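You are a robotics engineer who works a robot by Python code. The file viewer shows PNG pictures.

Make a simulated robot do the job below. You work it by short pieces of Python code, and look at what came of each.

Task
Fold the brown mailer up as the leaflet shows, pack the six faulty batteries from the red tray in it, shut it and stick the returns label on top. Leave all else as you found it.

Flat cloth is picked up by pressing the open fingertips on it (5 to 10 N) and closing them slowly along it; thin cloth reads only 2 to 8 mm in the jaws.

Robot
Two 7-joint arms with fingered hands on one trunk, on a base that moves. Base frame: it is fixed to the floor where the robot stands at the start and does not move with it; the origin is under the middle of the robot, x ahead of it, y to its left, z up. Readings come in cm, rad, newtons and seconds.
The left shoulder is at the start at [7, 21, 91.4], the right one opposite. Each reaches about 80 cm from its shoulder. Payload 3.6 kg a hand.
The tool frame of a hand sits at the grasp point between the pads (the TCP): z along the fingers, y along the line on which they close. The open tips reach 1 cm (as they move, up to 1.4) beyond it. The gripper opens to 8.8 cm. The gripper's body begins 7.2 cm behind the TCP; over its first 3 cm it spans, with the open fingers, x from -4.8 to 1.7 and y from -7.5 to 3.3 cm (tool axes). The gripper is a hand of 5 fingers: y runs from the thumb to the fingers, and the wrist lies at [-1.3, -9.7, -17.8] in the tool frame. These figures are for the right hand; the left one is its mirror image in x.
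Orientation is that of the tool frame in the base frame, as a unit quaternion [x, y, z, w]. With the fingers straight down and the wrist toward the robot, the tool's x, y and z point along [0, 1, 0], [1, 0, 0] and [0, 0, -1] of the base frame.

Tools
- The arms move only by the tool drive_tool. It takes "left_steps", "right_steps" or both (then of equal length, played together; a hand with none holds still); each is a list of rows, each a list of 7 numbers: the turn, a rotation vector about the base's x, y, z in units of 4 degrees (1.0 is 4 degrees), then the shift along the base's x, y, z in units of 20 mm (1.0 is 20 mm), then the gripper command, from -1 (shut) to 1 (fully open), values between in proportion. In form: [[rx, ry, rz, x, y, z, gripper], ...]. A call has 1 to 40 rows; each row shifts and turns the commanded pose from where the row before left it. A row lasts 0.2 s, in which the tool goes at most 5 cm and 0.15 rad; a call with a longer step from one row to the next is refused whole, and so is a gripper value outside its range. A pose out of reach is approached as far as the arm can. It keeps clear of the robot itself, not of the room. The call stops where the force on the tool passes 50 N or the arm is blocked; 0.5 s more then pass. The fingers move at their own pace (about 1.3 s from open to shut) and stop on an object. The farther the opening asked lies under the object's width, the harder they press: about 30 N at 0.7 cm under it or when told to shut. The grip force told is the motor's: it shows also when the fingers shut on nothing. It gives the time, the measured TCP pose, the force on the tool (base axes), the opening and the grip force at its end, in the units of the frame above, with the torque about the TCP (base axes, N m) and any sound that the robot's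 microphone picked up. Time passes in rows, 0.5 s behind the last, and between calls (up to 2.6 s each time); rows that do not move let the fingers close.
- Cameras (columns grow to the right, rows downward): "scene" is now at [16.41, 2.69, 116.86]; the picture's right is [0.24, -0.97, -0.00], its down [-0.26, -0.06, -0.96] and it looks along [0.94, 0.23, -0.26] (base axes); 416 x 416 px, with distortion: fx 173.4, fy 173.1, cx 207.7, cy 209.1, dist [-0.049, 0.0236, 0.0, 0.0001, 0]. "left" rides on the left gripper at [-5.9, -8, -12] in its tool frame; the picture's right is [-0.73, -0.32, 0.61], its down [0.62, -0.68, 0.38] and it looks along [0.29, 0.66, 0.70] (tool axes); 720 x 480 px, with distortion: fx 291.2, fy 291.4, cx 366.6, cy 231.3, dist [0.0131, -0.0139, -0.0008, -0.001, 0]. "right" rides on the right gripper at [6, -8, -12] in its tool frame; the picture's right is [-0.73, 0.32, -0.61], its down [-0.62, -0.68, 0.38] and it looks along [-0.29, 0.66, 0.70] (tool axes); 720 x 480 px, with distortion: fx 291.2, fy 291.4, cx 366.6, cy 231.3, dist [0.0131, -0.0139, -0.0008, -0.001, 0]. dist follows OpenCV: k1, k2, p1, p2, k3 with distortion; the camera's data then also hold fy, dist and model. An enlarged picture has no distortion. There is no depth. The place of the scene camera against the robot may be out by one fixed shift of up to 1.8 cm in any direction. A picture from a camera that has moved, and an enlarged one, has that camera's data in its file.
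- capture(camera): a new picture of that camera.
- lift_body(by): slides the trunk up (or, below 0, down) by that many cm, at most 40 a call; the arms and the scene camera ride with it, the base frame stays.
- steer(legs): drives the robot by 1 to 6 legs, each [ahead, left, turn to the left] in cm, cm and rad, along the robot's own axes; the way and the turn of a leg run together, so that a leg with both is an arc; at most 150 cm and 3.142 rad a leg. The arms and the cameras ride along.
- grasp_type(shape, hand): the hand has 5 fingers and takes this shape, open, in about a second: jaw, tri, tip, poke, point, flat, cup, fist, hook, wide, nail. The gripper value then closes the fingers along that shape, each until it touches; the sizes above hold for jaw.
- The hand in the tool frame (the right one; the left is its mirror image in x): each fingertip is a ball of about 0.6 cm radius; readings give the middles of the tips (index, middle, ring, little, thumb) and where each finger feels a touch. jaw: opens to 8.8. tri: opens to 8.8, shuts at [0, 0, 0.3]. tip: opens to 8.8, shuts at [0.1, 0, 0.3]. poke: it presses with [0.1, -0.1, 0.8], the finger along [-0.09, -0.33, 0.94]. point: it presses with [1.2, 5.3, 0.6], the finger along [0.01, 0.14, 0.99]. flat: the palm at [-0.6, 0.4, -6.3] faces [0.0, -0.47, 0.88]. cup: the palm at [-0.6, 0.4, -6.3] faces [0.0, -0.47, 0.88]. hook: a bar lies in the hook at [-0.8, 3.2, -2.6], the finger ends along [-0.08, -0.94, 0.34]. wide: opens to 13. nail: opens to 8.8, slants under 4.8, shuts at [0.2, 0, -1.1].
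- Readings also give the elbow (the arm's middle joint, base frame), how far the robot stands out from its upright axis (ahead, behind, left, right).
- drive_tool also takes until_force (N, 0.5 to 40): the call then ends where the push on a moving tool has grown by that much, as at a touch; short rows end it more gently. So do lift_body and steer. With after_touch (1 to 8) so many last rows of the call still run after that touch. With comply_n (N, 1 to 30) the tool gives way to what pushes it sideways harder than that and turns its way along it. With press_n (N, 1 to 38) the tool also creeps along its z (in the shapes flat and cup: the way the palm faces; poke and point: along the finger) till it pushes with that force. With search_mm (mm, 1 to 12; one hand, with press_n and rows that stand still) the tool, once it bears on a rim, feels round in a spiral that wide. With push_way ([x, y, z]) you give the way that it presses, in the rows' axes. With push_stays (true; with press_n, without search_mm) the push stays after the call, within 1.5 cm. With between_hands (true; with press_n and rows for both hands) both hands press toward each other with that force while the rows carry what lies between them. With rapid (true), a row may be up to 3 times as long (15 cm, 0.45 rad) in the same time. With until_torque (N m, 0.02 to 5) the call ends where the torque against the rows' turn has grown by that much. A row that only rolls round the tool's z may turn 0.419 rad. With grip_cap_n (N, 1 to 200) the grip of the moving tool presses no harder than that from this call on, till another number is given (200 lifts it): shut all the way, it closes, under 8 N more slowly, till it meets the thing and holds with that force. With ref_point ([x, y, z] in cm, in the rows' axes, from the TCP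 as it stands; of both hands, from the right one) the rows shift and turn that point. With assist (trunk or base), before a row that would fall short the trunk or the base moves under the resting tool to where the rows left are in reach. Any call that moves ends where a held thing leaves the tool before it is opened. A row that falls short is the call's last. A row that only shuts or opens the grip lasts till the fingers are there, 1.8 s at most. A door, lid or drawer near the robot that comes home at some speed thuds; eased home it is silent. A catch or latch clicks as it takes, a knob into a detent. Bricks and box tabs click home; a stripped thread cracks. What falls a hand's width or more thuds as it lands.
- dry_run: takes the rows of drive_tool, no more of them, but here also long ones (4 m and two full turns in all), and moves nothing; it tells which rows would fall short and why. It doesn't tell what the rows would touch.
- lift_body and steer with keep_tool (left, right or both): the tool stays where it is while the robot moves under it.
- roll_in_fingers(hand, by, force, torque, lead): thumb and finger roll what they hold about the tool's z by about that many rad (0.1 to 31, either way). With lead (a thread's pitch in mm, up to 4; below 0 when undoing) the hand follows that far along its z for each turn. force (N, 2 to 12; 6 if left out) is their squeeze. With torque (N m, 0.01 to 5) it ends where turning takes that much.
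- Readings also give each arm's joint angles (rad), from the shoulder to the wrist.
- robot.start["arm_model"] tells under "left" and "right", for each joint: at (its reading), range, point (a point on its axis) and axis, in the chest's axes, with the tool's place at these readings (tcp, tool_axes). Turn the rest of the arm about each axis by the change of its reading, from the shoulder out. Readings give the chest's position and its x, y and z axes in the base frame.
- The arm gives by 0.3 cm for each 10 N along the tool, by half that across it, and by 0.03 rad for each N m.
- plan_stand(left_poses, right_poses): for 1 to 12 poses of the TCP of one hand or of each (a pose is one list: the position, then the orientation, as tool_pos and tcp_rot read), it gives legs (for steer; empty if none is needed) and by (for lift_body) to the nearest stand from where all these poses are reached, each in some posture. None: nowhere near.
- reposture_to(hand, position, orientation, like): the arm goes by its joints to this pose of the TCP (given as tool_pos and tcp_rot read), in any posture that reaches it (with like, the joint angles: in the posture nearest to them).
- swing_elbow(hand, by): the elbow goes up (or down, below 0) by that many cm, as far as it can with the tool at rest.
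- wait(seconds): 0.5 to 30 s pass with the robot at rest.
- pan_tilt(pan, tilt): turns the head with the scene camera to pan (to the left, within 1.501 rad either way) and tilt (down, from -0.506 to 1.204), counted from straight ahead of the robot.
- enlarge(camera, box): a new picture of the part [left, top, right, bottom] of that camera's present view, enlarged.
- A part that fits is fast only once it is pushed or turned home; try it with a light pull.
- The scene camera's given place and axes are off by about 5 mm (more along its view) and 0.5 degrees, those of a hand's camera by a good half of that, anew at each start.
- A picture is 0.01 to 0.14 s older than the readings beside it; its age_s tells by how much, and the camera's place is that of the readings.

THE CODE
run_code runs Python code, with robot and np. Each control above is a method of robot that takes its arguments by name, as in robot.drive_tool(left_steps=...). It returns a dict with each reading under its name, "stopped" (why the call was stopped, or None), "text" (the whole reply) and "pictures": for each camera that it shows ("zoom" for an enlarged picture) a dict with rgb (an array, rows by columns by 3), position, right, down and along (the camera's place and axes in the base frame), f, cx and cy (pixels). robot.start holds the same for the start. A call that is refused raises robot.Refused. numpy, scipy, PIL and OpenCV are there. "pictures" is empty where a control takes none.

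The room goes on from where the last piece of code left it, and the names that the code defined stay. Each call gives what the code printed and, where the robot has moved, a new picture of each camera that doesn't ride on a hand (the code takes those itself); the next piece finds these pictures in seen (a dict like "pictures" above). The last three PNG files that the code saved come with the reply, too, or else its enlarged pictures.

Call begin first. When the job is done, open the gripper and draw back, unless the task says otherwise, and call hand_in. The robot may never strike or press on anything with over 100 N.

Request:
begin()

```text
The code runs in /workdir/runs/start0.
clock: 0.0
left_tool_pos: [54.35, 16.21, 101.77]
left_tcp_rot: [0.707, 0.708, 0.0, -0.001]
left_wrist_force: [0.3, 0.2, -0.2]
left_wrist_torque: [-0.01, 0.0, 0.01]
left_finger_gap: 8.77
left_grip_force: 0.1
left_shape: jaw
left_fingertips: [[-0.44, 4.93, 0.24], [0.85, 5.08, 0.3], [2.3, 5.01, -0.04], [3.6, 4.83, -1.59], [-0.01, -5.0, 0.05]]
left_joint angles: [2.409, 0.649, -1.854, 1.534, 1.73, -1.412, 0.852]
left_elbow: [25.19, 37.41, 110.29]
right_tool_pos: [54.19, -20.43, 106.41]
right_tcp_rot: [0.707, 0.707, -0.001, -0.001]
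right_wrist_force: [-0.6, 0.8, 1.0]
right_wrist_torque: [0.0, 0.02, 0.03]
right_finger_gap: 8.77
right_grip_force: 0.0
right_shape: jaw
right_fingertips: [[0.49, 4.91, 0.16], [-0.96, 4.98, 0.27], [-2.33, 5.0, 0.03], [-3.65, 4.79, -1.57], [-0.03, -5.03, 0.05]]
right_joint angles: [2.56, 0.642, -2.0, 1.391, -1.26, 1.412, -2.477]
right_elbow: [22.22, -37.42, 112.68]
trunk travel left (down, up): [-45.0, 49.0]
robot x, y, heading: [-0.08, 0.07, 0.002]
stands out: [60.9, 26.7, 44.7, 44.9]
chest position: [0.21, 0.02, 91.36]
chest axes: [[1.0, 0.0, -0.0027], [0.0, 1.0, 0.0001], [0.0027, -0.0001, 1.0]]
head pan, tilt: [0.239, 0.264]
at 0 s; pictures: scene
```

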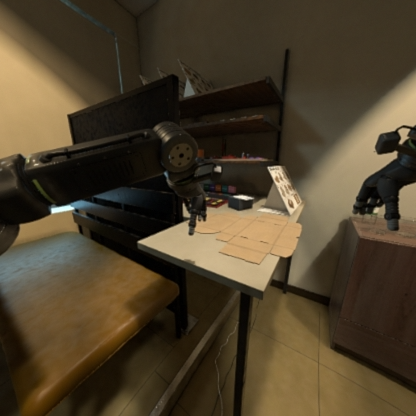

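```python
import numpy as np, cv2, json
from PIL import Image
print({k:(v if k not in('pictures',) else None) for k,v in robot.start.items() if k!='text'})
p=robot.start['pictures']['scene']
print({k:v for k,v in p.items() if k!='rgb'})
r=robot.enlarge(camera='scene',box=[130,140,320,330])
print(r['text'])
r=robot.capture(camera='left'); Image.fromarray(r['pictures']['left']['rgb']).save('l.png')
r=robot.capture(camera='right'); Image.fromarray(r['pictures']['right']['rgb']).save('r.png')
r=robot.enlarge(camera='scene',box=[130,140,320,330]); Image.fromarray(r['pictures']['zoom']['rgb']).save('z.png')
print({k:v for k,v in r['pictures']['zoom'].items() if k!='rgb'}, r['pictures']['zoom']['rgb'].shape)
```

```text
{'stopped': None, 'clock': 0.0, 'left_tool_pos': [54.35, 16.21, 101.77], 'left_tcp_rot': [0.707, 0.708, 0.0, -0.001], 'left_wrist_force': [0.3, 0.2, -0.2], 'left_wrist_torque': [-0.01, 0.0, 0.01], 'left_finger_gap': 8.77, 'left_grip_force': 0.1, 'left_shape': 'jaw', 'left_fingertips': [[-0.44, 4.93, 0.24], [0.85, 5.08, 0.3], [2.3, 5.01, -0.04], [3.6, 4.83, -1.59], [-0.01, -5.0, 0.05]], 'left_joint angles': [2.409, 0.649, -1.854, 1.534, 1.73, -1.412, 0.852], 'left_elbow': [25.19, 37.41, 110.29], 'right_tool_pos': [54.19, -20.43, 106.41], 'right_tcp_rot': [0.707, 0.707, -0.001, -0.001], 'right_wrist_force': [-0.6, 0.8, 1.0], 'right_wrist_torque': [0.0, 0.02, 0.03], 'right_finger_gap': 8.77, 'right_grip_force': 0.0, 'right_shape': 'jaw', 'right_fingertips': [[0.49, 4.91, 0.16], [-0.96, 4.98, 0.27], [-2.33, 5.0, 0.03], [-3.65, 4.79, -1.57], [-0.03, -5.03, 0.05]], 'right_joint angles': [2.56, 0.642, -2.0, 1.391, -1.26, 1.412, -2.477], 'right_elbow': [22.22, -37.42, 112.68], 'trunk travel left (down, up)': [-45.0, 49.0], 'robot x, y, heading': [-0.08, 0.07, 0.002], 'stands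 out': [60.9, 26.7, 44.7, 44.9], 'chest position': [0.21, 0.02, 91.36], 'chest axes': [[1.0, 0.0, -0.0027], [0.0, 1.0, 0.0001], [0.0027, -0.0001, 1.0]], 'head pan, tilt': [0.239, 0.264], 'pictures': None, 'arm_model': {'left': {'at': [2.4089, 0.64874, -1.85406, 1.53449, 1.73032, -1.4118, 0.85207], 'range': [[-1.15192, 2.96706], [-0.40143, 2.56563], [-2.56563, 2.56563], [0.03491, 2.51327], [-2.86234, 2.86234], [-1.41372, 1.41372], [-3.00197, 3.00197]], 'point': [[6.75, 14.24, 0.03], [6.75, 21.03, 0.03], [11.64, 26.6, 5.5], [24.79, 37.34, 18.96], [31.99, 32.26, 23.15], [44.15, 17.55, 28.45], [47.48, 17.56, 24.07]], 'axis': [[0.0, -1.0, 0.0001], [-0.7452, 0.0, 0.6669], [-0.5314, -0.6042, -0.5938], [0.6028, 0.2227, -0.7661], [-0.6141, 0.7426, -0.2673], [-0.5987, -0.6589, -0.4554], [-0.605, -0.0006, 0.7962]], 'slides': [False, False, False, False, False, False, False], 'tcp': [53.91, 16.3, 10.7], 'tool_axes': [[-0.001, 1.0, 0.0], [1.0, 0.001, 0.004], [0.004, 0.0, -1.0]]}, 'right': {'at': [2.56022, 0.64141, -2.00015, 1.39155, -1.26013, 1.41145, -2.47592], 'range': [[-1.15192, 2.96706], [-0.40143, 2.56563], [-2.56563, 2.56563], [0.03491, 2.51327], [-2.86234, 2.86234], [-1.41372, 1.41372], [-3.00197, 3.00197]], 'point': [[6.75, -14.23, 0.03], [6.75, -21.02, 0.03], [10.79, -26.53, 6.21], [22.08, -37.26, 21.28], [29.65, -33.66, 26.28], [43.78, -21.58, 33.09], [47.11, -21.58, 28.71]], 'axis': [[0.0, -1.0, 0.0001], [0.8372, 0.0, -0.5469], [0.4382, -0.5983, 0.6708], [-0.625, 0.3335, 0.7058], [0.7138, 0.6102, 0.3438], [-0.492, 0.7862, -0.374], [0.6054, 0.0002, -0.7959]], 'slides': [False, False, False, False, False, False, False], 'tcp': [53.55, -20.31, 15.35], 'tool_axes': [[-0.0005, 1.0, -0.0001], [1.0, 0.0005, 0.0045], [0.0045, -0.0001, -1.0]]}}}
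{'position': array([ 16.41,   2.69, 116.86]), 'right': array([ 2.363e-01, -9.717e-01, -7.000e-04]), 'down': array([-0.255 , -0.0613, -0.965 ]), 'along': array([ 0.9376,  0.2283, -0.2622]), 'f': 173.4, 'cx': 207.7, 'cy': 209.1, 'fy': 173.1, 'dist': array([-0.049 ,  0.0236,  0.    ,  0.0001,  0.    ]), 'model': 'radial', 'age_s': 0.135}
2.13 times; it has an f, cx and cy of its own
{'position': array([ 16.41,   2.69, 116.86]), 'right': array([ 2.363e-01, -9.717e-01, -7.000e-04]), 'down': array([-0.255 , -0.0613, -0.965 ]), 'along': array([ 0.9376,  0.2283, -0.2622]), 'f': 369.9, 'cx': 169.8, 'cy': 150.9, 'age_s': 0.135} (416, 416, 3)
at 0 s; pictures: l.png, r.png, z.png
```

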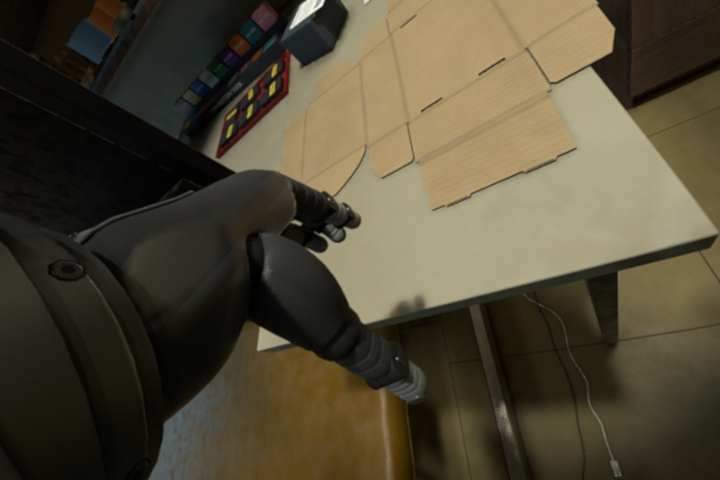

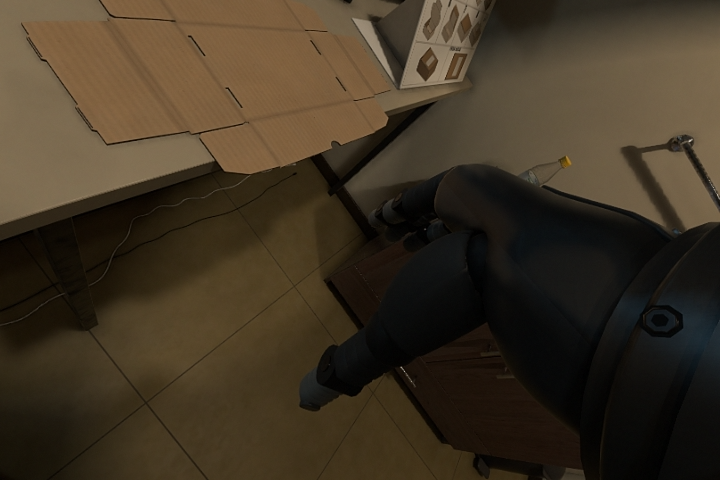

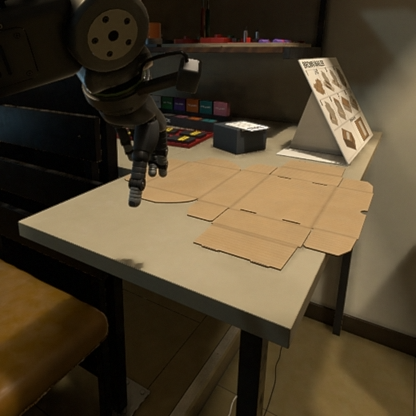

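```python
import numpy as np, cv2, json
from PIL import Image
from scipy.spatial.transform import Rotation as Rot
def save(name,rgb,scale=1):
    im=Image.fromarray(np.asarray(rgb).astype(np.uint8))
    if scale!=1: im=im.resize((int(im.width*scale),int(im.height*scale)),Image.LANCZOS)
    im.save(name)
P={}
P['s0']=robot.start['pictures']['scene']
P['l0']=robot.capture(camera='left')['pictures']['left']
P['r0']=robot.capture(camera='right')['pictures']['right']
ims=[]
for i,(pan,tilt) in enumerate([(1.3,0.6),(0.6,0.6),(0.0,0.6),(-0.7,0.6),(-1.4,0.6),(0,1.1)]):
    r=robot.pan_tilt(pan=pan,tilt=tilt)
    p=robot.capture(camera='scene')['pictures']['scene']
    P['pan%d'%i]=p
    ims.append(p['rgb'])
save('pan.png',np.vstack([np.hstack(ims[:3]),np.hstack(ims[3:])]))
print(r['text'])
```

```text
clock: 9.4
left_tool_pos: [54.35, 16.2, 101.77]
left_tcp_rot: [0.707, 0.708, 0.0, -0.001]
left_wrist_force: [-0.4, -0.6, -0.1]
left_wrist_torque: [0.03, 0.0, 0.01]
left_finger_gap: 8.77
left_grip_force: 0.0
left_shape: jaw
left_fingertips: [[-0.44, 4.93, 0.24], [0.85, 5.08, 0.3], [2.3, 5.01, -0.04], [3.6, 4.83, -1.59], [-0.01, -5.0, 0.05]]
left_joint angles: [2.409, 0.648, -1.854, 1.532, 1.731, -1.414, 0.852]
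left_elbow: [25.19, 37.41, 110.29]
right_tool_pos: [54.18, -20.44, 106.38]
right_tcp_rot: [0.707, 0.707, -0.001, -0.001]
right_wrist_force: [-0.9, -0.2, 0.4]
right_wrist_torque: [0.02, -0.02, 0.01]
right_finger_gap: 8.77
right_grip_force: 0.1
right_shape: jaw
right_fingertips: [[0.49, 4.91, 0.16], [-0.96, 4.98, 0.27], [-2.33, 5.0, 0.03], [-3.65, 4.79, -1.57], [-0.03, -5.03, 0.05]]
right_joint angles: [2.56, 0.642, -2.0, 1.391, -1.26, 1.412, -2.477]
right_elbow: [22.37, -37.37, 112.46]
trunk travel left (down, up): [-45.0, 49.0]
robot x, y, heading: [-0.08, 0.07, 0.002]
stands out: [60.9, 26.7, 44.7, 44.9]
chest position: [0.21, 0.02, 91.36]
chest axes: [[1.0, 0.0, -0.0027], [0.0, 1.0, 0.0001], [0.0027, -0.0001, 1.0]]
head pan, tilt: [-0.002, 1.1]
at 9 s; pictures: scene, pan.png
```

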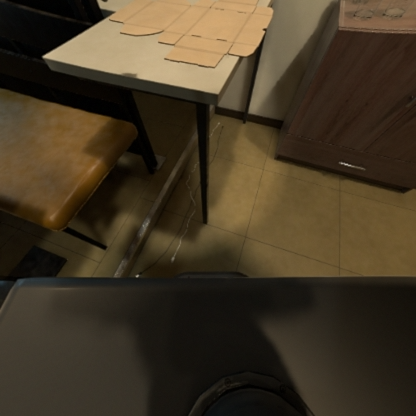

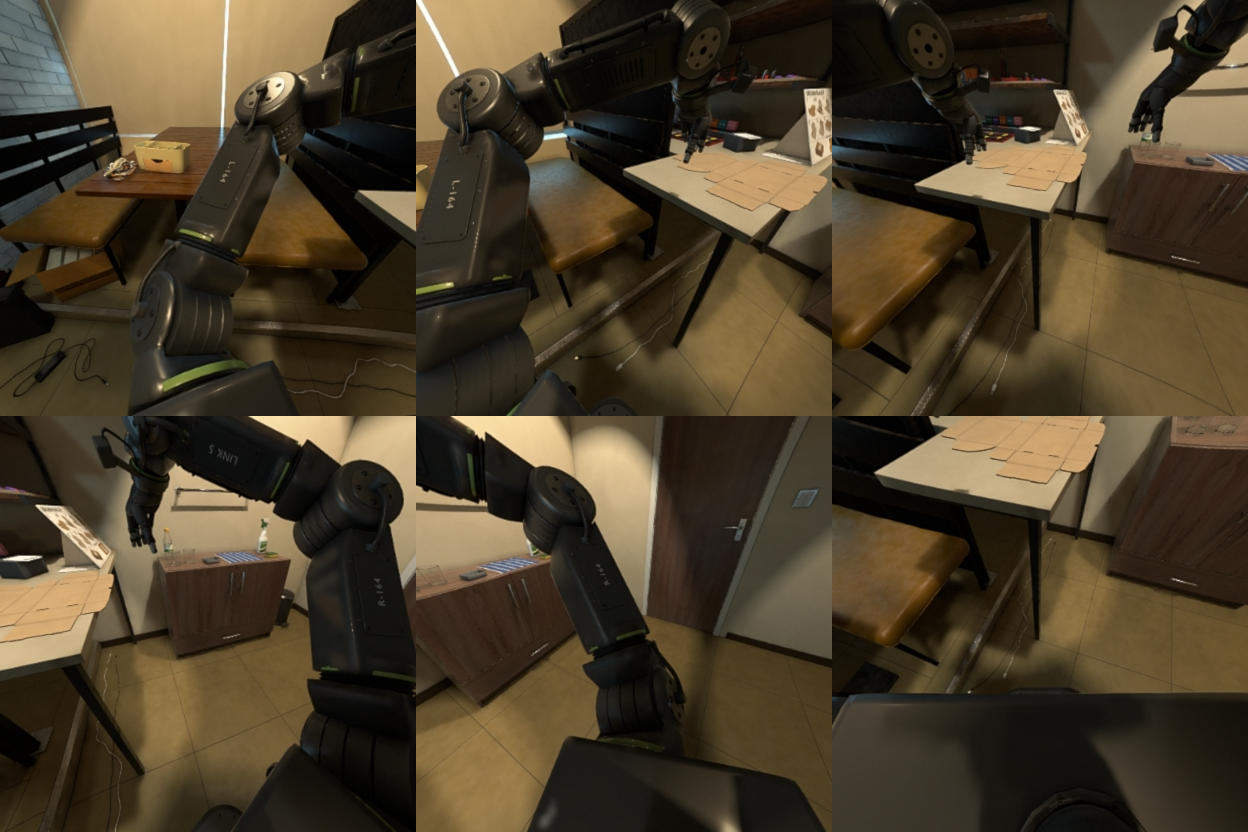

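```python
def Kof(p):
    return np.array([[p['f'],0,p['cx']],[0,p.get('fy',p['f']),p['cy']],[0,0,1.]])
def Dof(p):
    return np.array(p['dist'],float) if 'dist' in p and p['dist'] is not None else np.zeros(5)
def Rof(p):
    return np.array([p['right'],p['down'],p['along']],float)
def ray(p,u,v):
    x=cv2.undistortPoints(np.array([[[u,v]]],float),Kof(p),Dof(p))[0,0]
    d=Rof(p).T@np.array([x[0],x[1],1.]); return np.array(p['position'],float),d/np.linalg.norm(d)
def onz(p,u,v,z):
    o,d=ray(p,u,v); return o+d*(z-o[2])/d[2]
def proj(p,X):
    X=np.atleast_2d(np.array(X,float)); c=(X-np.array(p['position']))@Rof(p).T
    uv,_=cv2.projectPoints(c,np.zeros(3),np.zeros(3),Kof(p),Dof(p)); return uv[:,0,:]
def tri(*obs):
    A=np.zeros((3,3));b=np.zeros(3);rs=[]
    for p,u,v in obs:
        o,d=ray(p,u,v);M=np.eye(3)-np.outer(d,d);A+=M;b+=M@o;rs.append((o,M))
    X=np.linalg.solve(A,b);return X,[round(float(np.linalg.norm(M@(X-o))),2) for o,M in rs]
np.set_printoptions(precision=2,suppress=True,linewidth=160)
print(tri((P['l0'],433,209),(P['r0'],22,22)))
print(tri((P['l0'],577,149),(P['r0'],107,144)))
print(tri((P['l0'],551,84),(P['r0'],224,171)))
for uv in [(718,235),(257,349)]: print(onz(P['l0'],*uv,76))
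for uv in [(42,58),(217,93),(272,0)]: print(onz(P['pan5'],*uv,76))
print('floor')
for uv in [(205,224),(276,158),(410,192),(243,123),(281,128),(155,170),(108,248),(115,275),(195,140)]: print(uv,onz(P['pan5'],*uv,0))
for uv in [(178,239),(272,217),(136,226),(143,357),(291,208)]: print(uv,onz(P['pan3'],*uv,0))
for uv in [(229,198),(300,222),(415,246),(65,289)]: print(uv,onz(P['pan4'],*uv,0))
```

```text
(array([65.93, 12.67, 88.81]), [0.14, 0.14])
(array([61.61,  0.15, 88.27]), [0.13, 0.13])
(array([72.65, -6.47, 82.65]), [1.32, 1.32])
[53.03 -5.17 76.  ]
[76.76 59.54 76.  ]
[94.59 63.92 76.  ]
[71.61 -3.11 76.  ]
[161.18 -36.37  76.  ]
floor
(205, 224) [56.17  1.76  0.  ]
(276, 158) [115.22 -57.12   0.  ]
(410, 192) [  81.75 -152.84    0.  ]
(243, 123) [159.41 -33.78   0.  ]
(281, 128) [152.76 -68.94   0.  ]
(155, 170) [102.46  41.94  -0.  ]
(108, 248) [39.59 63.66  0.  ]
(115, 275) [23.33 55.31  0.  ]
(195, 140) [136.21  11.13   0.  ]
(178, 239) [119.49 -60.46   0.  ]
(272, 217) [  82.77 -156.67    0.  ]
(136, 226) [162.69 -37.52   0.  ]
(143, 357) [56.89  0.25  0.  ]
(291, 208) [  78.17 -189.4     0.  ]
(229, 198) [  12.23 -202.64    0.  ]
(300, 222) [ -65.25 -166.29    0.  ]
(415, 246) [-158.39 -147.56    0.  ]
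(65, 289) [116.21 -58.49   0.  ]
at 9 s; pictures: none, as the robot has not moved
```

```python
def ortho(p,z,x0,x1,y0,y1,s=10,org=None,ang=0.0):
    # map with x up, y left in frame (org,ang)
    xs=np.arange(x1,x0,-1/s); ys=np.arange(y1,y0,-1/s)
    X,Y=np.meshgrid(xs,ys,indexing='ij')
    c,sn=np.cos(ang),np.sin(ang); o=np.zeros(2) if org is None else np.array(org[:2])
    W=np.stack([o[0]+c*X-sn*Y,o[1]+sn*X+c*Y,np.full_like(X,z)],-1).reshape(-1,3)
    C=(W-np.array(p['position']))@Rof(p).T
    zz=np.maximum(C[:,2],1e-3);x=C[:,0]/zz;y=C[:,1]/zz;r2=x*x+y*y
    k1,k2,p1,p2,k3=Dof(p);rad=1+k1*r2+k2*r2*r2+k3*r2**3
    xd=x*rad+2*p1*x*y+p2*(r2+2*x*x);yd=y*rad+p1*(r2+2*y*y)+2*p2*x*y
    u=xd*p['f']+p['cx'];v=yd*p.get('fy',p['f'])+p['cy']
    bad=(C[:,2]<1)|(r2>3.2);u[bad]=-10;v[bad]=-10
    return cv2.remap(np.ascontiguousarray(p['rgb']).astype(np.uint8),u.reshape(X.shape).astype(np.float32),v.reshape(X.shape).astype(np.float32),cv2.INTER_CUBIC)
def grid(im,x0,x1,y0,y1,s,step=10,col=(0,255,255),alpha=0.35):
    ov=im.copy()
    for x in np.arange(np.ceil(x0/step)*step,x1+1e-6,step):
        r=int(round((x1-x)*s));cv2.line(ov,(0,r),(im.shape[1],r),col,1)
    for y in np.arange(np.ceil(y0/step)*step,y1+1e-6,step):
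        c=int(round((y1-y)*s));cv2.line(ov,(c,0),(c,im.shape[0]),col,1)
    im=cv2.addWeighted(ov,alpha,im,1-alpha,0)
    for x in np.arange(np.ceil(x0/step)*step,x1+1e-6,step):
        r=int(round((x1-x)*s));cv2.putText(im,'%g'%x,(2,r-2),0,0.4,col,1)
    for y in np.arange(np.ceil(y0/step)*step,y1+1e-6,step):
        c=int(round((y1-y)*s));cv2.putText(im,'%g'%y,(c+2,12),0,0.4,col,1)
    return im
b=(45,145,-45,55)
save('o.png',np.hstack([grid(ortho(P[k],88.4,*b,s=6),*b,6) for k in('l0','r0','pan2')]))
```

```text
at 9 s; pictures: o.png
```

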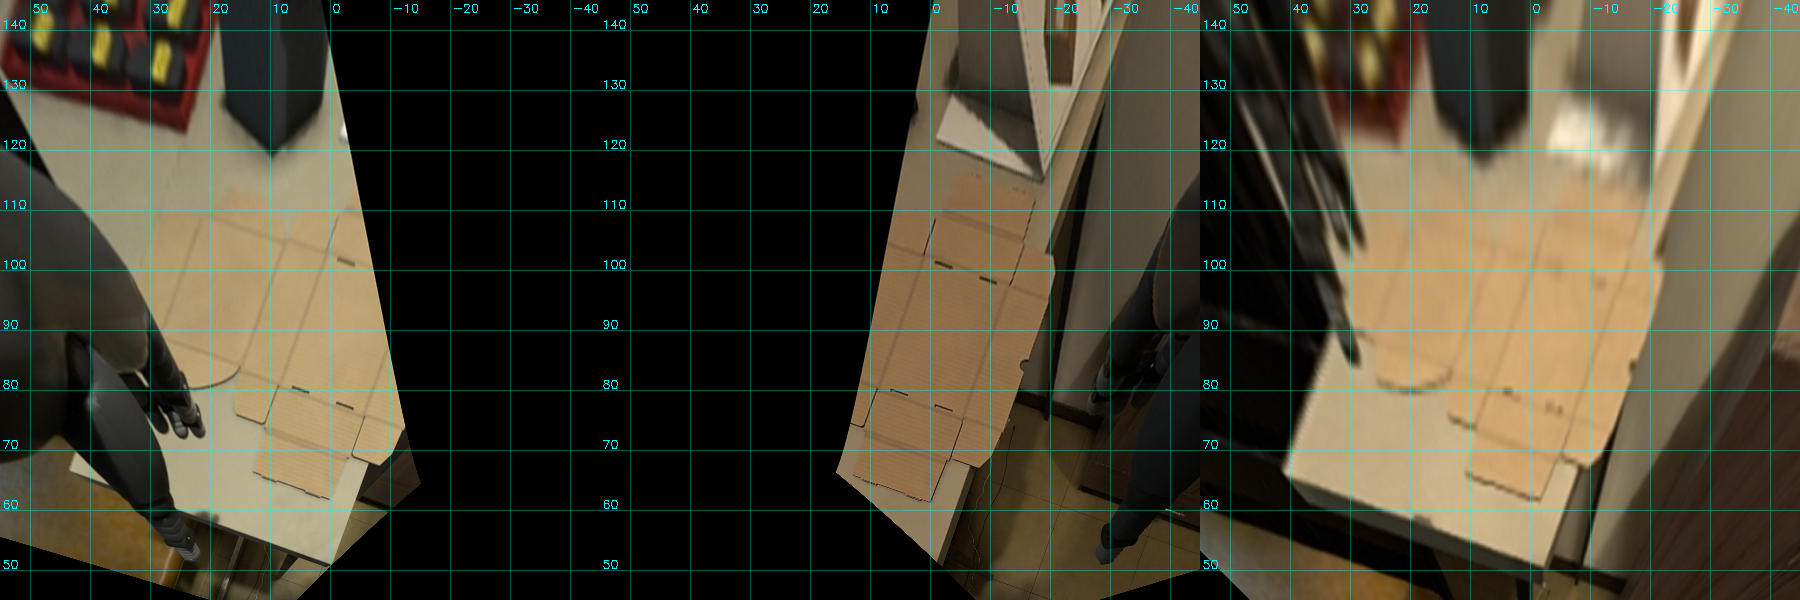

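```python
def brief(r,keys=None):
    out={}
    for k in ['stopped','clock','left_tool_pos','left_tcp_rot','left_wrist_force','left_finger_gap','right_tool_pos','right_tcp_rot','right_wrist_force','right_finger_gap','robot x, y, heading','chest position','stands out']:
        if k in r: out[k]=r[k]
    print(out)
r=robot.lift_body(by=35); brief(r)
r=robot.steer(legs=[[15,-55,0],[0,0,1.23]]); brief(r)
r=robot.pan_tilt(pan=-0.5,tilt=0.7)
```

```text
{'stopped': None, 'clock': 14.2, 'left_tool_pos': [54.53, 16.21, 136.71], 'left_tcp_rot': [0.707, 0.707, -0.001, -0.002], 'left_wrist_force': [0.0, -0.2, 0.6], 'left_finger_gap': 8.77, 'right_tool_pos': [54.2, -20.38, 141.43], 'right_tcp_rot': [0.707, 0.707, -0.001, -0.001], 'right_wrist_force': [-0.4, -0.4, -0.8], 'right_finger_gap': 8.77, 'robot x, y, heading': [-0.08, 0.07, 0.002], 'chest position': [0.31, -0.01, 126.25], 'stands out': [61.0, 26.7, 44.6, 44.8]}
{'stopped': None, 'clock': 20.5, 'left_tool_pos': [16.97, 1.0, 136.72], 'left_tcp_rot': [0.164, 0.987, -0.002, 0.0], 'left_wrist_force': [-0.4, 0.7, 0.0], 'left_finger_gap': 8.77, 'right_tool_pos': [51.41, -11.03, 141.4], 'right_tcp_rot': [0.164, 0.987, -0.002, 0.002], 'right_wrist_force': [0.6, 0.2, 0.5], 'right_finger_gap': 8.77, 'robot x, y, heading': [14.65, -55.71, 1.242], 'chest position': [14.89, -55.48, 126.18], 'stands out': [60.9, 26.7, 44.7, 44.7]}
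at 22 s; pictures: scene
```

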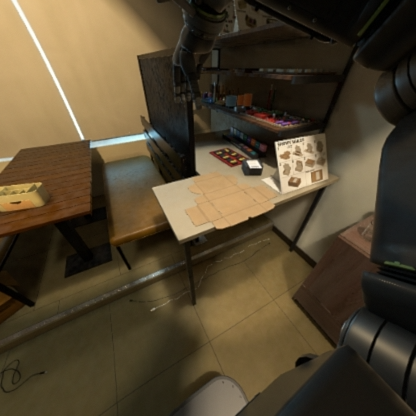

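```python
r=robot.steer(legs=[[0,-40,0]]); brief(r)
r=robot.pan_tilt(pan=-0.4,tilt=0.7)
p=robot.capture(camera='scene')['pictures']['scene'];P['s1']=p
print(p['position'])
save('s.png',p['rgb'],2)
```

```text
{'stopped': None, 'clock': 24.6, 'left_tool_pos': [54.82, -11.88, 136.75], 'left_tcp_rot': [0.164, 0.986, -0.001, 0.001], 'left_wrist_force': [-0.3, 0.0, 0.2], 'left_finger_gap': 8.77, 'right_tool_pos': [89.34, -23.91, 141.4], 'right_tcp_rot': [0.164, 0.987, -0.002, 0.002], 'right_wrist_force': [-0.2, 0.0, 0.1], 'right_finger_gap': 8.77, 'robot x, y, heading': [52.59, -68.9, 1.242], 'chest position': [52.65, -68.42, 126.24], 'stands out': [60.9, 26.7, 44.9, 44.6]}
[ 61.32 -56.13 146.86]
at 26 s; pictures: scene, s.png
```

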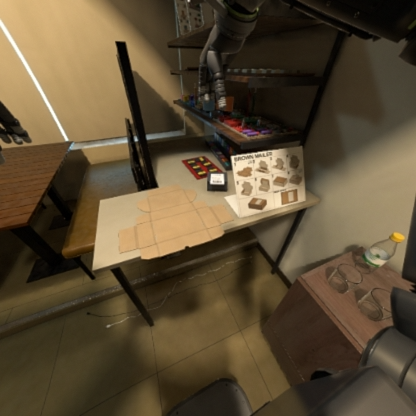

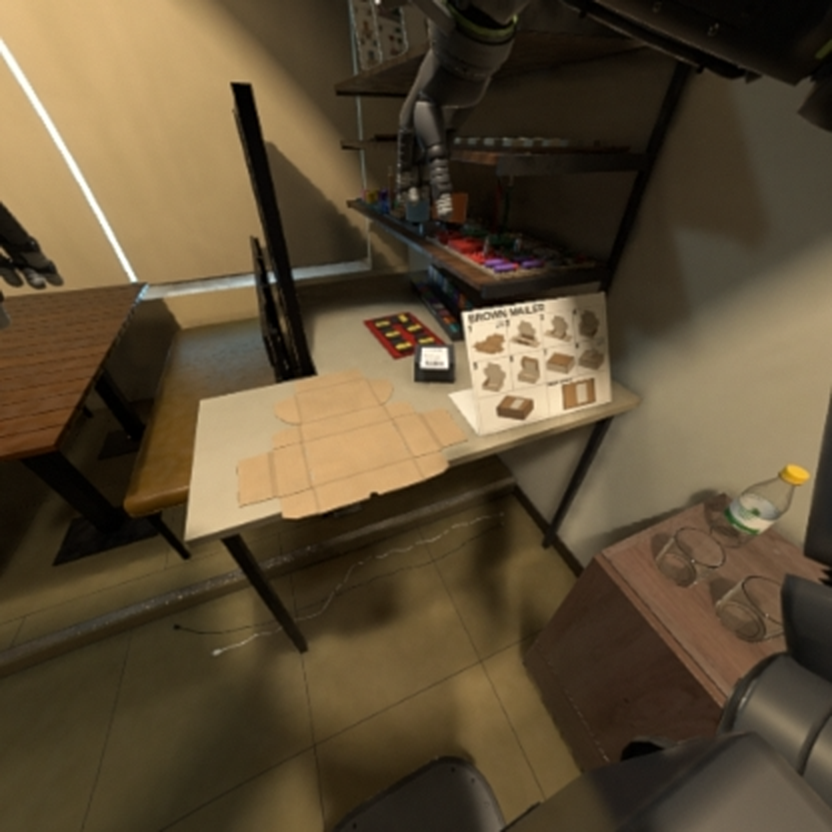

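```python
def zoom(cam,box,name=None,scale=2):
    r=robot.enlarge(camera=cam,box=[int(b) for b in box]); p=r['pictures']['zoom']
    if name: save(name,p['rgb'],scale)
    return p
P['z1']=zoom('scene',[228,140,310,222],'z1.png')
P['z2']=zoom('scene',[170,140,240,210],'z2.png')
p=robot.capture(camera='right')['pictures']['right'];save('r.png',p['rgb']);P['r1']=p
```

```text
at 26 s; pictures: z1.png, z2.png, r.png
```

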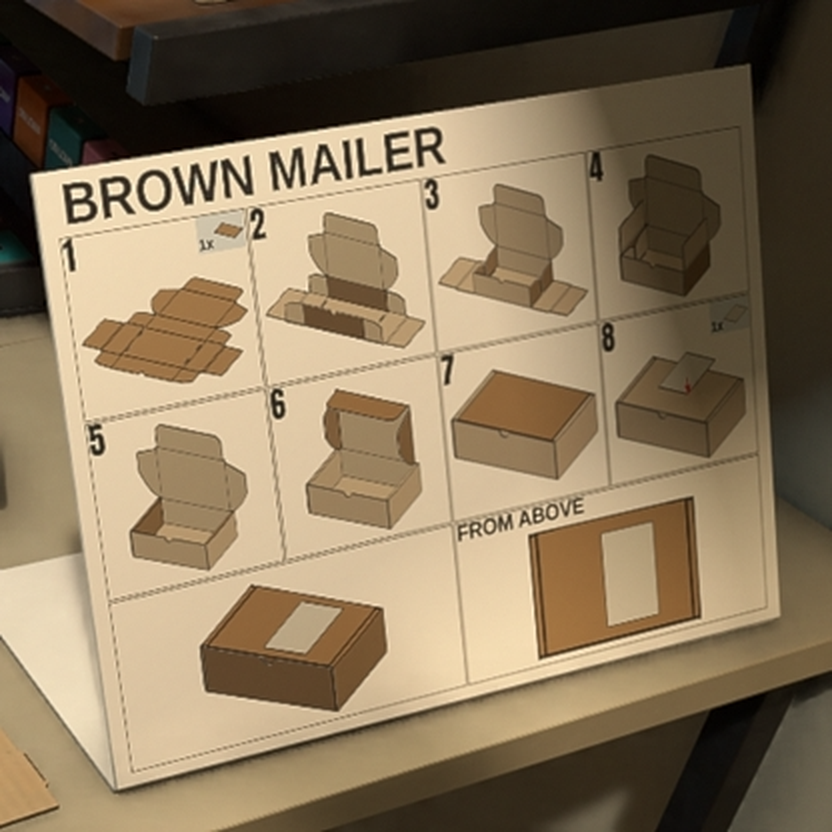

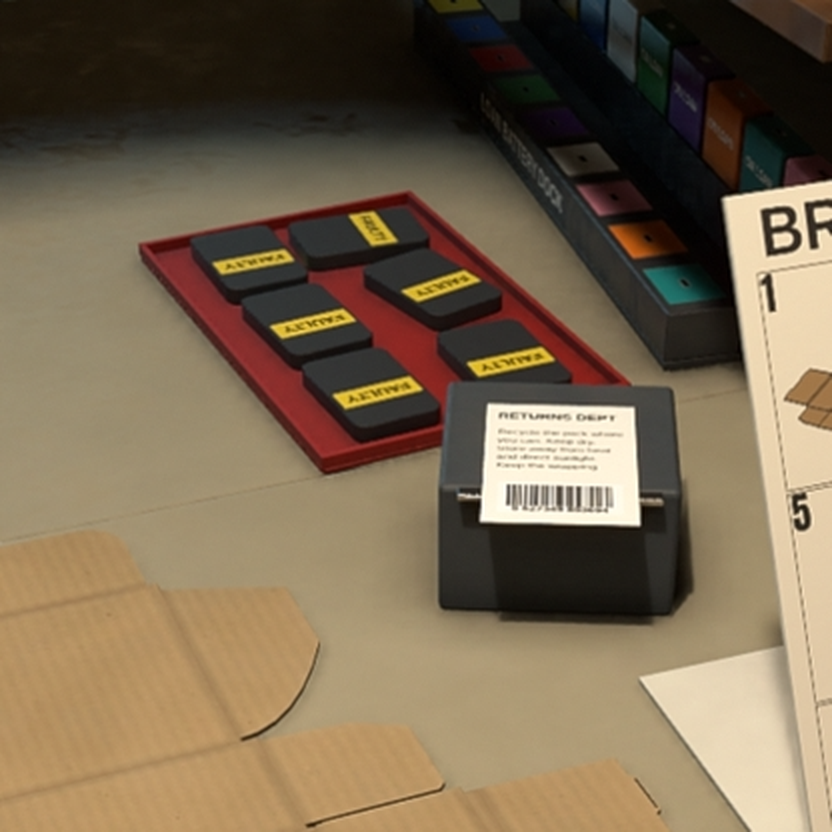

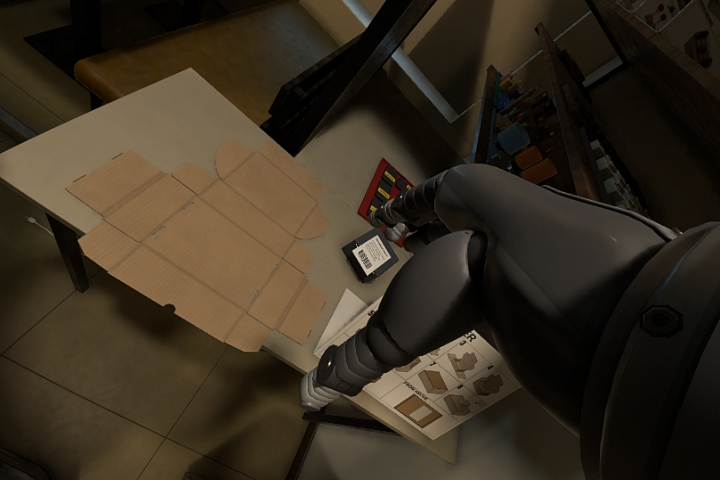

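```python
r=robot.steer(legs=[[18,-10,0]]); brief(r)
r=robot.pan_tilt(pan=-0.7,tilt=0.75)
p=robot.capture(camera='scene')['pictures']['scene'];P['s2']=p
print(p['position'])
save('s.png',p['rgb'],2)
```

```text
{'stopped': None, 'clock': 28.2, 'left_tool_pos': [70.33, 1.59, 136.88], 'left_tcp_rot': [0.164, 0.987, -0.002, -0.001], 'left_wrist_force': [-0.7, -0.9, 0.2], 'left_finger_gap': 8.77, 'right_tool_pos': [104.76, -10.68, 141.56], 'right_tcp_rot': [0.164, 0.987, -0.001, 0.001], 'right_wrist_force': [1.0, 0.1, 0.2], 'right_finger_gap': 8.77, 'robot x, y, heading': [68.14, -55.05, 1.239], 'chest position': [68.3, -54.85, 126.23], 'stands out': [60.7, 26.7, 44.7, 44.8]}
[ 78.36 -44.89 146.38]
at 29 s; pictures: scene, s.png
```

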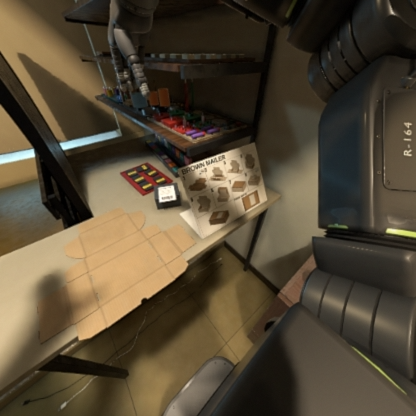

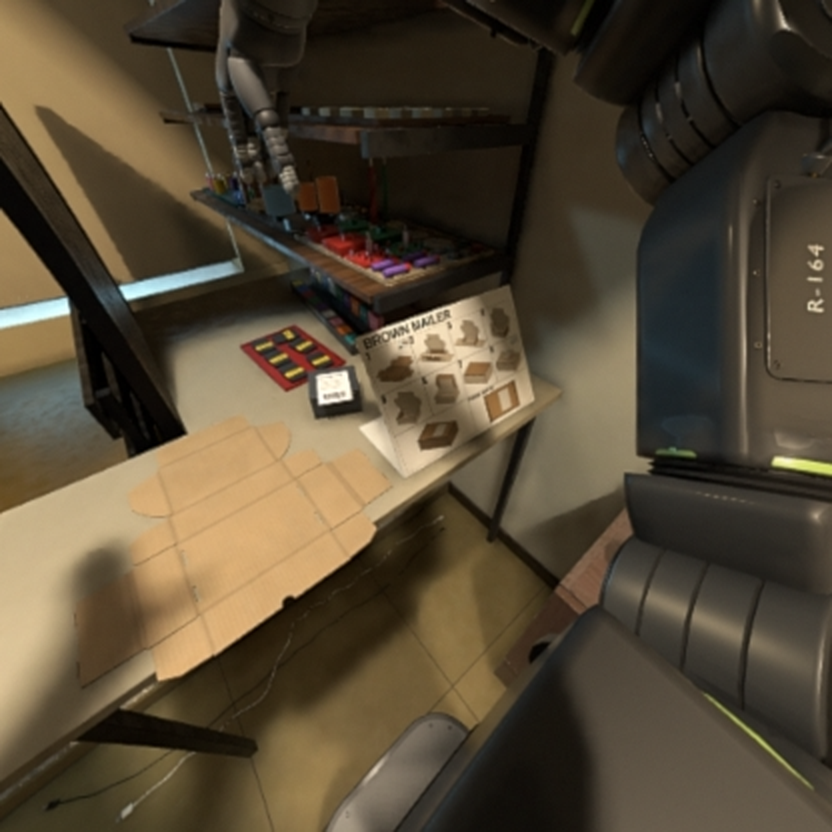

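```python
ST={}
def upd(r):
    for k,v in r.items():
        if k not in('pictures','text'): ST[k]=v
    ST['text']=r.get('text','')
    return r
upd(robot.wait(seconds=0.5))
def cap(cam,name=None,scale=1):
    p=robot.capture(camera=cam)['pictures'][cam]
    if name: save(name,p['rgb'],scale)
    return p
r=upd(robot.pan_tilt(pan=0.0,tilt=0.85))
P['s3']=cap('scene');P['l3']=cap('left');P['r3']=cap('right')
ang=np.radians(70.5);org=(89,-1.5)
b=(-25,45,-35,35)
save('o.png',np.hstack([grid(ortho(P[k],88.4,*b,s=9,org=org,ang=ang),*b,9) for k in('s3','r1','l0')]))
save('h.png',np.hstack([P['l3']['rgb'],P['r3']['rgb']]))
```

```text
at 31 s; pictures: scene, o.png, h.png
```

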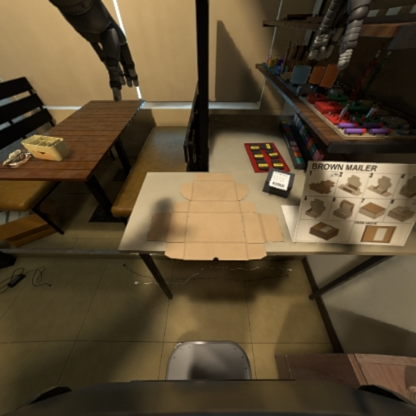

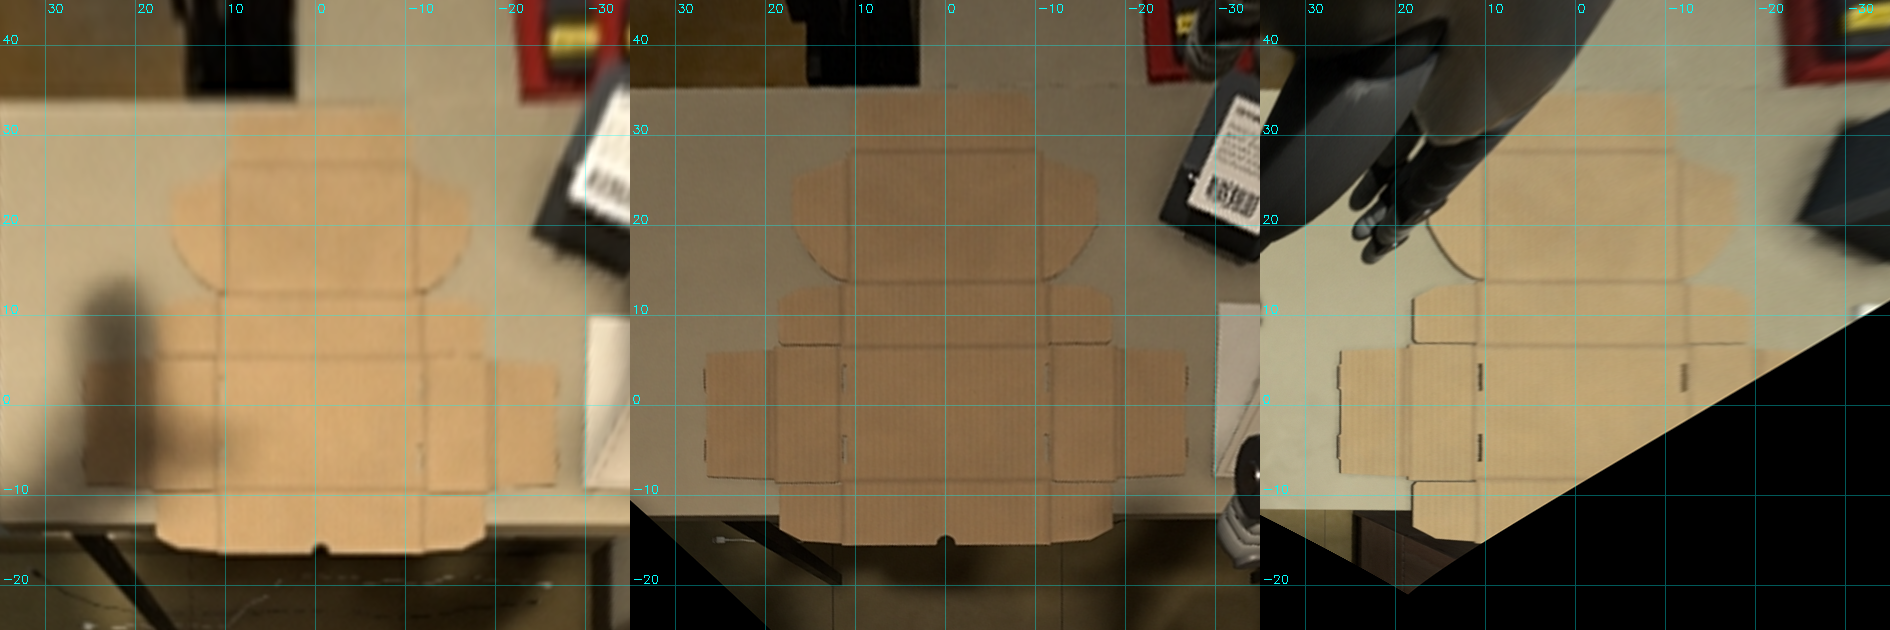

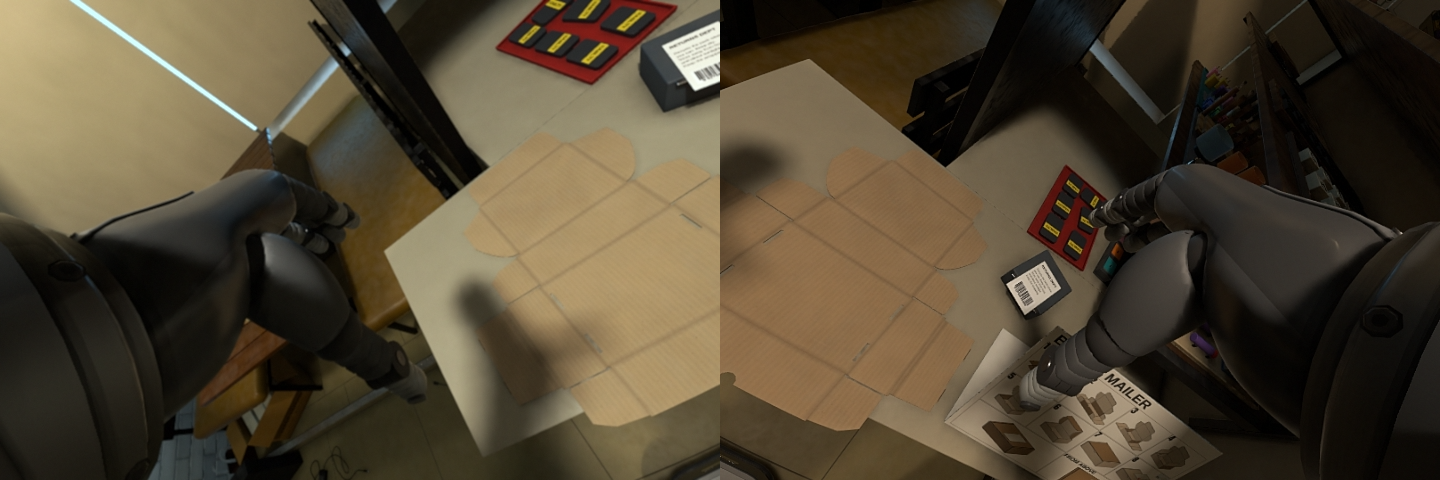

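```python
ANG=np.radians(70.5);ORG=np.array([89,-1.5,0.])
RT=Rot.from_euler('z',ANG)
def W(p): return ORG+RT.apply(np.array(p,float))      # table frame -> base
def T(p): return RT.inv().apply(np.array(p,float)-ORG)
def Tv(v): return RT.inv().apply(np.array(v,float))
def unit(v): v=np.array(v,float);return v/np.linalg.norm(v)
def ori(z,y):
    z=unit(z);y=np.array(y,float);y=unit(y-z*(y@z));x=np.cross(y,z)
    return Rot.from_matrix(np.stack([x,y,z],1))
DOWN=ori([0,0,-1],[1,0,0])
def Rz(d): return Rot.from_euler('z',d,degrees=True)
def Ry(d): return Rot.from_euler('y',d,degrees=True)
def Rx(d): return Rot.from_euler('x',d,degrees=True)
def pose(h):  # in table frame
    return T(ST[h+'_tool_pos']),RT.inv()*Rot.from_quat(ST[h+'_tcp_rot'])
GR={'left':1.0,'right':1.0}
def g_of(gap): return float(np.clip(gap/8.8*2-1,-1,1))
def seg_n(p0,R0,p1,R1,v,w):
    return max(1,int(np.ceil(max(np.linalg.norm(p1-p0)/v,(R1*R0.inv()).magnitude()/w)-1e-9)))
def seg_rows(p0,R0,p1,R1,g0,g1,n):
    rv=RT.apply((R1*R0.inv()).as_rotvec())/n/np.radians(4);d=RT.apply(p1-p0)/n/2
    return [[*map(float,rv),*map(float,d),float(g0+(g1-g0)*(i+1)/n)] for i in range(n)]
def build(wps,v=3.0,w=0.12):
    # wps: {'left':[(p,R,g),...],'right':[...]} same count; None keeps
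    cur={h:[*pose(h),GR[h]] for h in wps};rows={h:[] for h in wps}
    for i in range(len(next(iter(wps.values())))):
        nx={}
        for h in wps:
            wp=list(wps[h][i])+[None]*3
            nx[h]=[cur[h][0] if wp[0] is None else np.array(wp[0],float),cur[h][1] if wp[1] is None else wp[1],cur[h][2] if wp[2] is None else wp[2]]
        n=max(seg_n(cur[h][0],cur[h][1],nx[h][0],nx[h][1],v,w) for h in wps)
        for h in wps:
            rows[h]+=seg_rows(cur[h][0],cur[h][1],nx[h][0],nx[h][1],cur[h][2],nx[h][2],n);cur[h]=nx[h]
    return rows,cur
def show(hs=('left','right')):
    for h in hs:
        p,R=pose(h);M=R.as_matrix()
        print(f"{h}: p{p} z{M[:,2]} y{M[:,1]} F{Tv(ST[h+'_wrist_force'])} gap {ST[h+'_finger_gap']} gf {ST[h+'_grip_force']} elbow{T(ST[h+'_elbow'])}")
STD=('clock','left_','right_','trunk travel','robot x','stands out','chest','head pan')
def extra(r):
    t=[l for l in r.get('text','').split('\n') if l.strip() and not l.startswith(STD)]
    t+=[l for l in r.get('text','').split('\n') if 'touch' in l and l.startswith(('left_','right_'))]
    if t: print('  >>',' | '.join(t))
def go(left=None,right=None,v=3.0,w=0.12,hold=0,quiet=False,**kw):
    wps={}
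    if left is not None: wps['left']=left if isinstance(left,list) else [left]
    if right is not None: wps['right']=right if isinstance(right,list) else [right]
    rows,cur=build(wps,v,w)
    for h in wps: rows[h]+=[[0,0,0,0,0,0,float(cur[h][2])]]*hold
    N=len(next(iter(rows.values())))
    for i in range(0,N,40):
        r=upd(robot.drive_tool(**{h+'_steps':rows[h][i:i+40] for h in wps},**kw))
        for h in wps: GR[h]=rows[h][i:i+40][-1][6]
        if not quiet or r['stopped']: extra(r)
        if r['stopped']: break
    if not quiet:
        show(list(wps))
        for h in wps:
            p,R=pose(h);e=np.linalg.norm(p-cur[h][0]);a=np.degrees((R*cur[h][1].inv()).magnitude())
            if e>0.3 or a>1.5: print(f'   {h} off by {p-cur[h][0]} {a:.1f} deg')
    return r
def dry(left=None,right=None):
    wps={}
    if left is not None: wps['left']=left if isinstance(left,list) else [left]
    if right is not None: wps['right']=right if isinstance(right,list) else [right]
    rows,cur=build(wps,10,0.4)
    r=robot.dry_run(**{h+'_steps':rows[h][:40] for h in wps});print(r['text']);return r
show()
print(T([ST['robot x, y, heading'][0],ST['robot x, y, heading'][1],0]))
tgt=([-10,-22,125],Rz(-65)*DOWN)
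dry(right=tgt)
```

```text
left: p[ -3.16  18.57 136.89] z[-0.  0. -1.] y[ 1.    0.01 -0.  ] F[ 0.23 -0.34  0.5 ] gap 8.77 gf 0.0 elbow[-32.52  39.34 145.14]
right: p[ -3.13 -18.   141.49] z[-0. -0. -1.] y[ 1.    0.01 -0.  ] F[ 0.22 -0.03  0.3 ] gap 8.77 gf 0.2 elbow[-34.8  -35.42 147.39]
[-57.44   1.79   0.  ]
right hand would fall short: row 3 (row 3: joint 3, 6 at its end (1 is at the shoulder); short by 1.0 cm and 0.07 rad; the last pose is in reach with the trunk moved by 5.0 cm; with assist the robot looks for a place from which the rows are in reach)
right fingertips at the last pose, as now bent (base frame): [[111.2, -17.4, 124.9], [111.5, -18.8, 124.8], [111.6, -20.2, 125.0], [111.5, -21.5, 126.6], [101.4, -18.9, 124.9]]
at 31 s; pictures: scene
```

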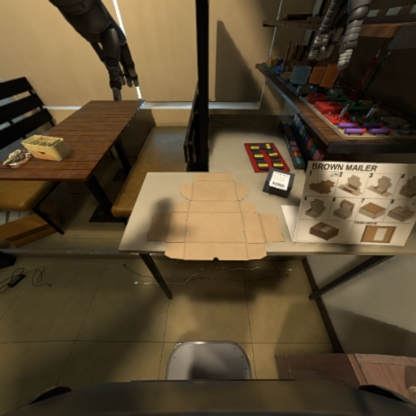

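```python
tgt=([-22,-38,122],Rz(-35)*DOWN)
r=dry(right=tgt)
go(right=tgt)
p=cap('right','r.png');P['r4']=p
```

```text
right hand would fall short: row 3, 4 (row 3: joint 1, 6 at its end (1 is at the shoulder); short by 7.9 cm and 0.14 rad; another posture of the arm reaches the last pose; with assist the robot looks for a place from which the rows are in reach)
right fingertips at the last pose, as now bent (base frame): [[121.2, -31.8, 121.9], [122.1, -32.9, 121.8], [122.9, -34.1, 122.1], [123.5, -35.2, 123.7], [113.4, -38.0, 121.9]]
  >> right hand out of reach, approached as far as the arm can: row 7 (row 7: joint 1, 6 at its end (1 is at the shoulder); short by 2.2 cm and 0.035 rad) | right joints allow a turn about the tool's z of: [0.0, -0.698]
right: p[-12.92 -28.42 131.16] z[-0.  0. -1.] y[ 0.95 -0.31 -0.  ] F[ 0.7  -0.18 -0.3 ] gap 8.77 gf 0.1 elbow[-44.93 -45.1  142.35]
   right off by [9.08 9.58 9.16] 17.2 deg
at 34 s; pictures: scene, r.png
```

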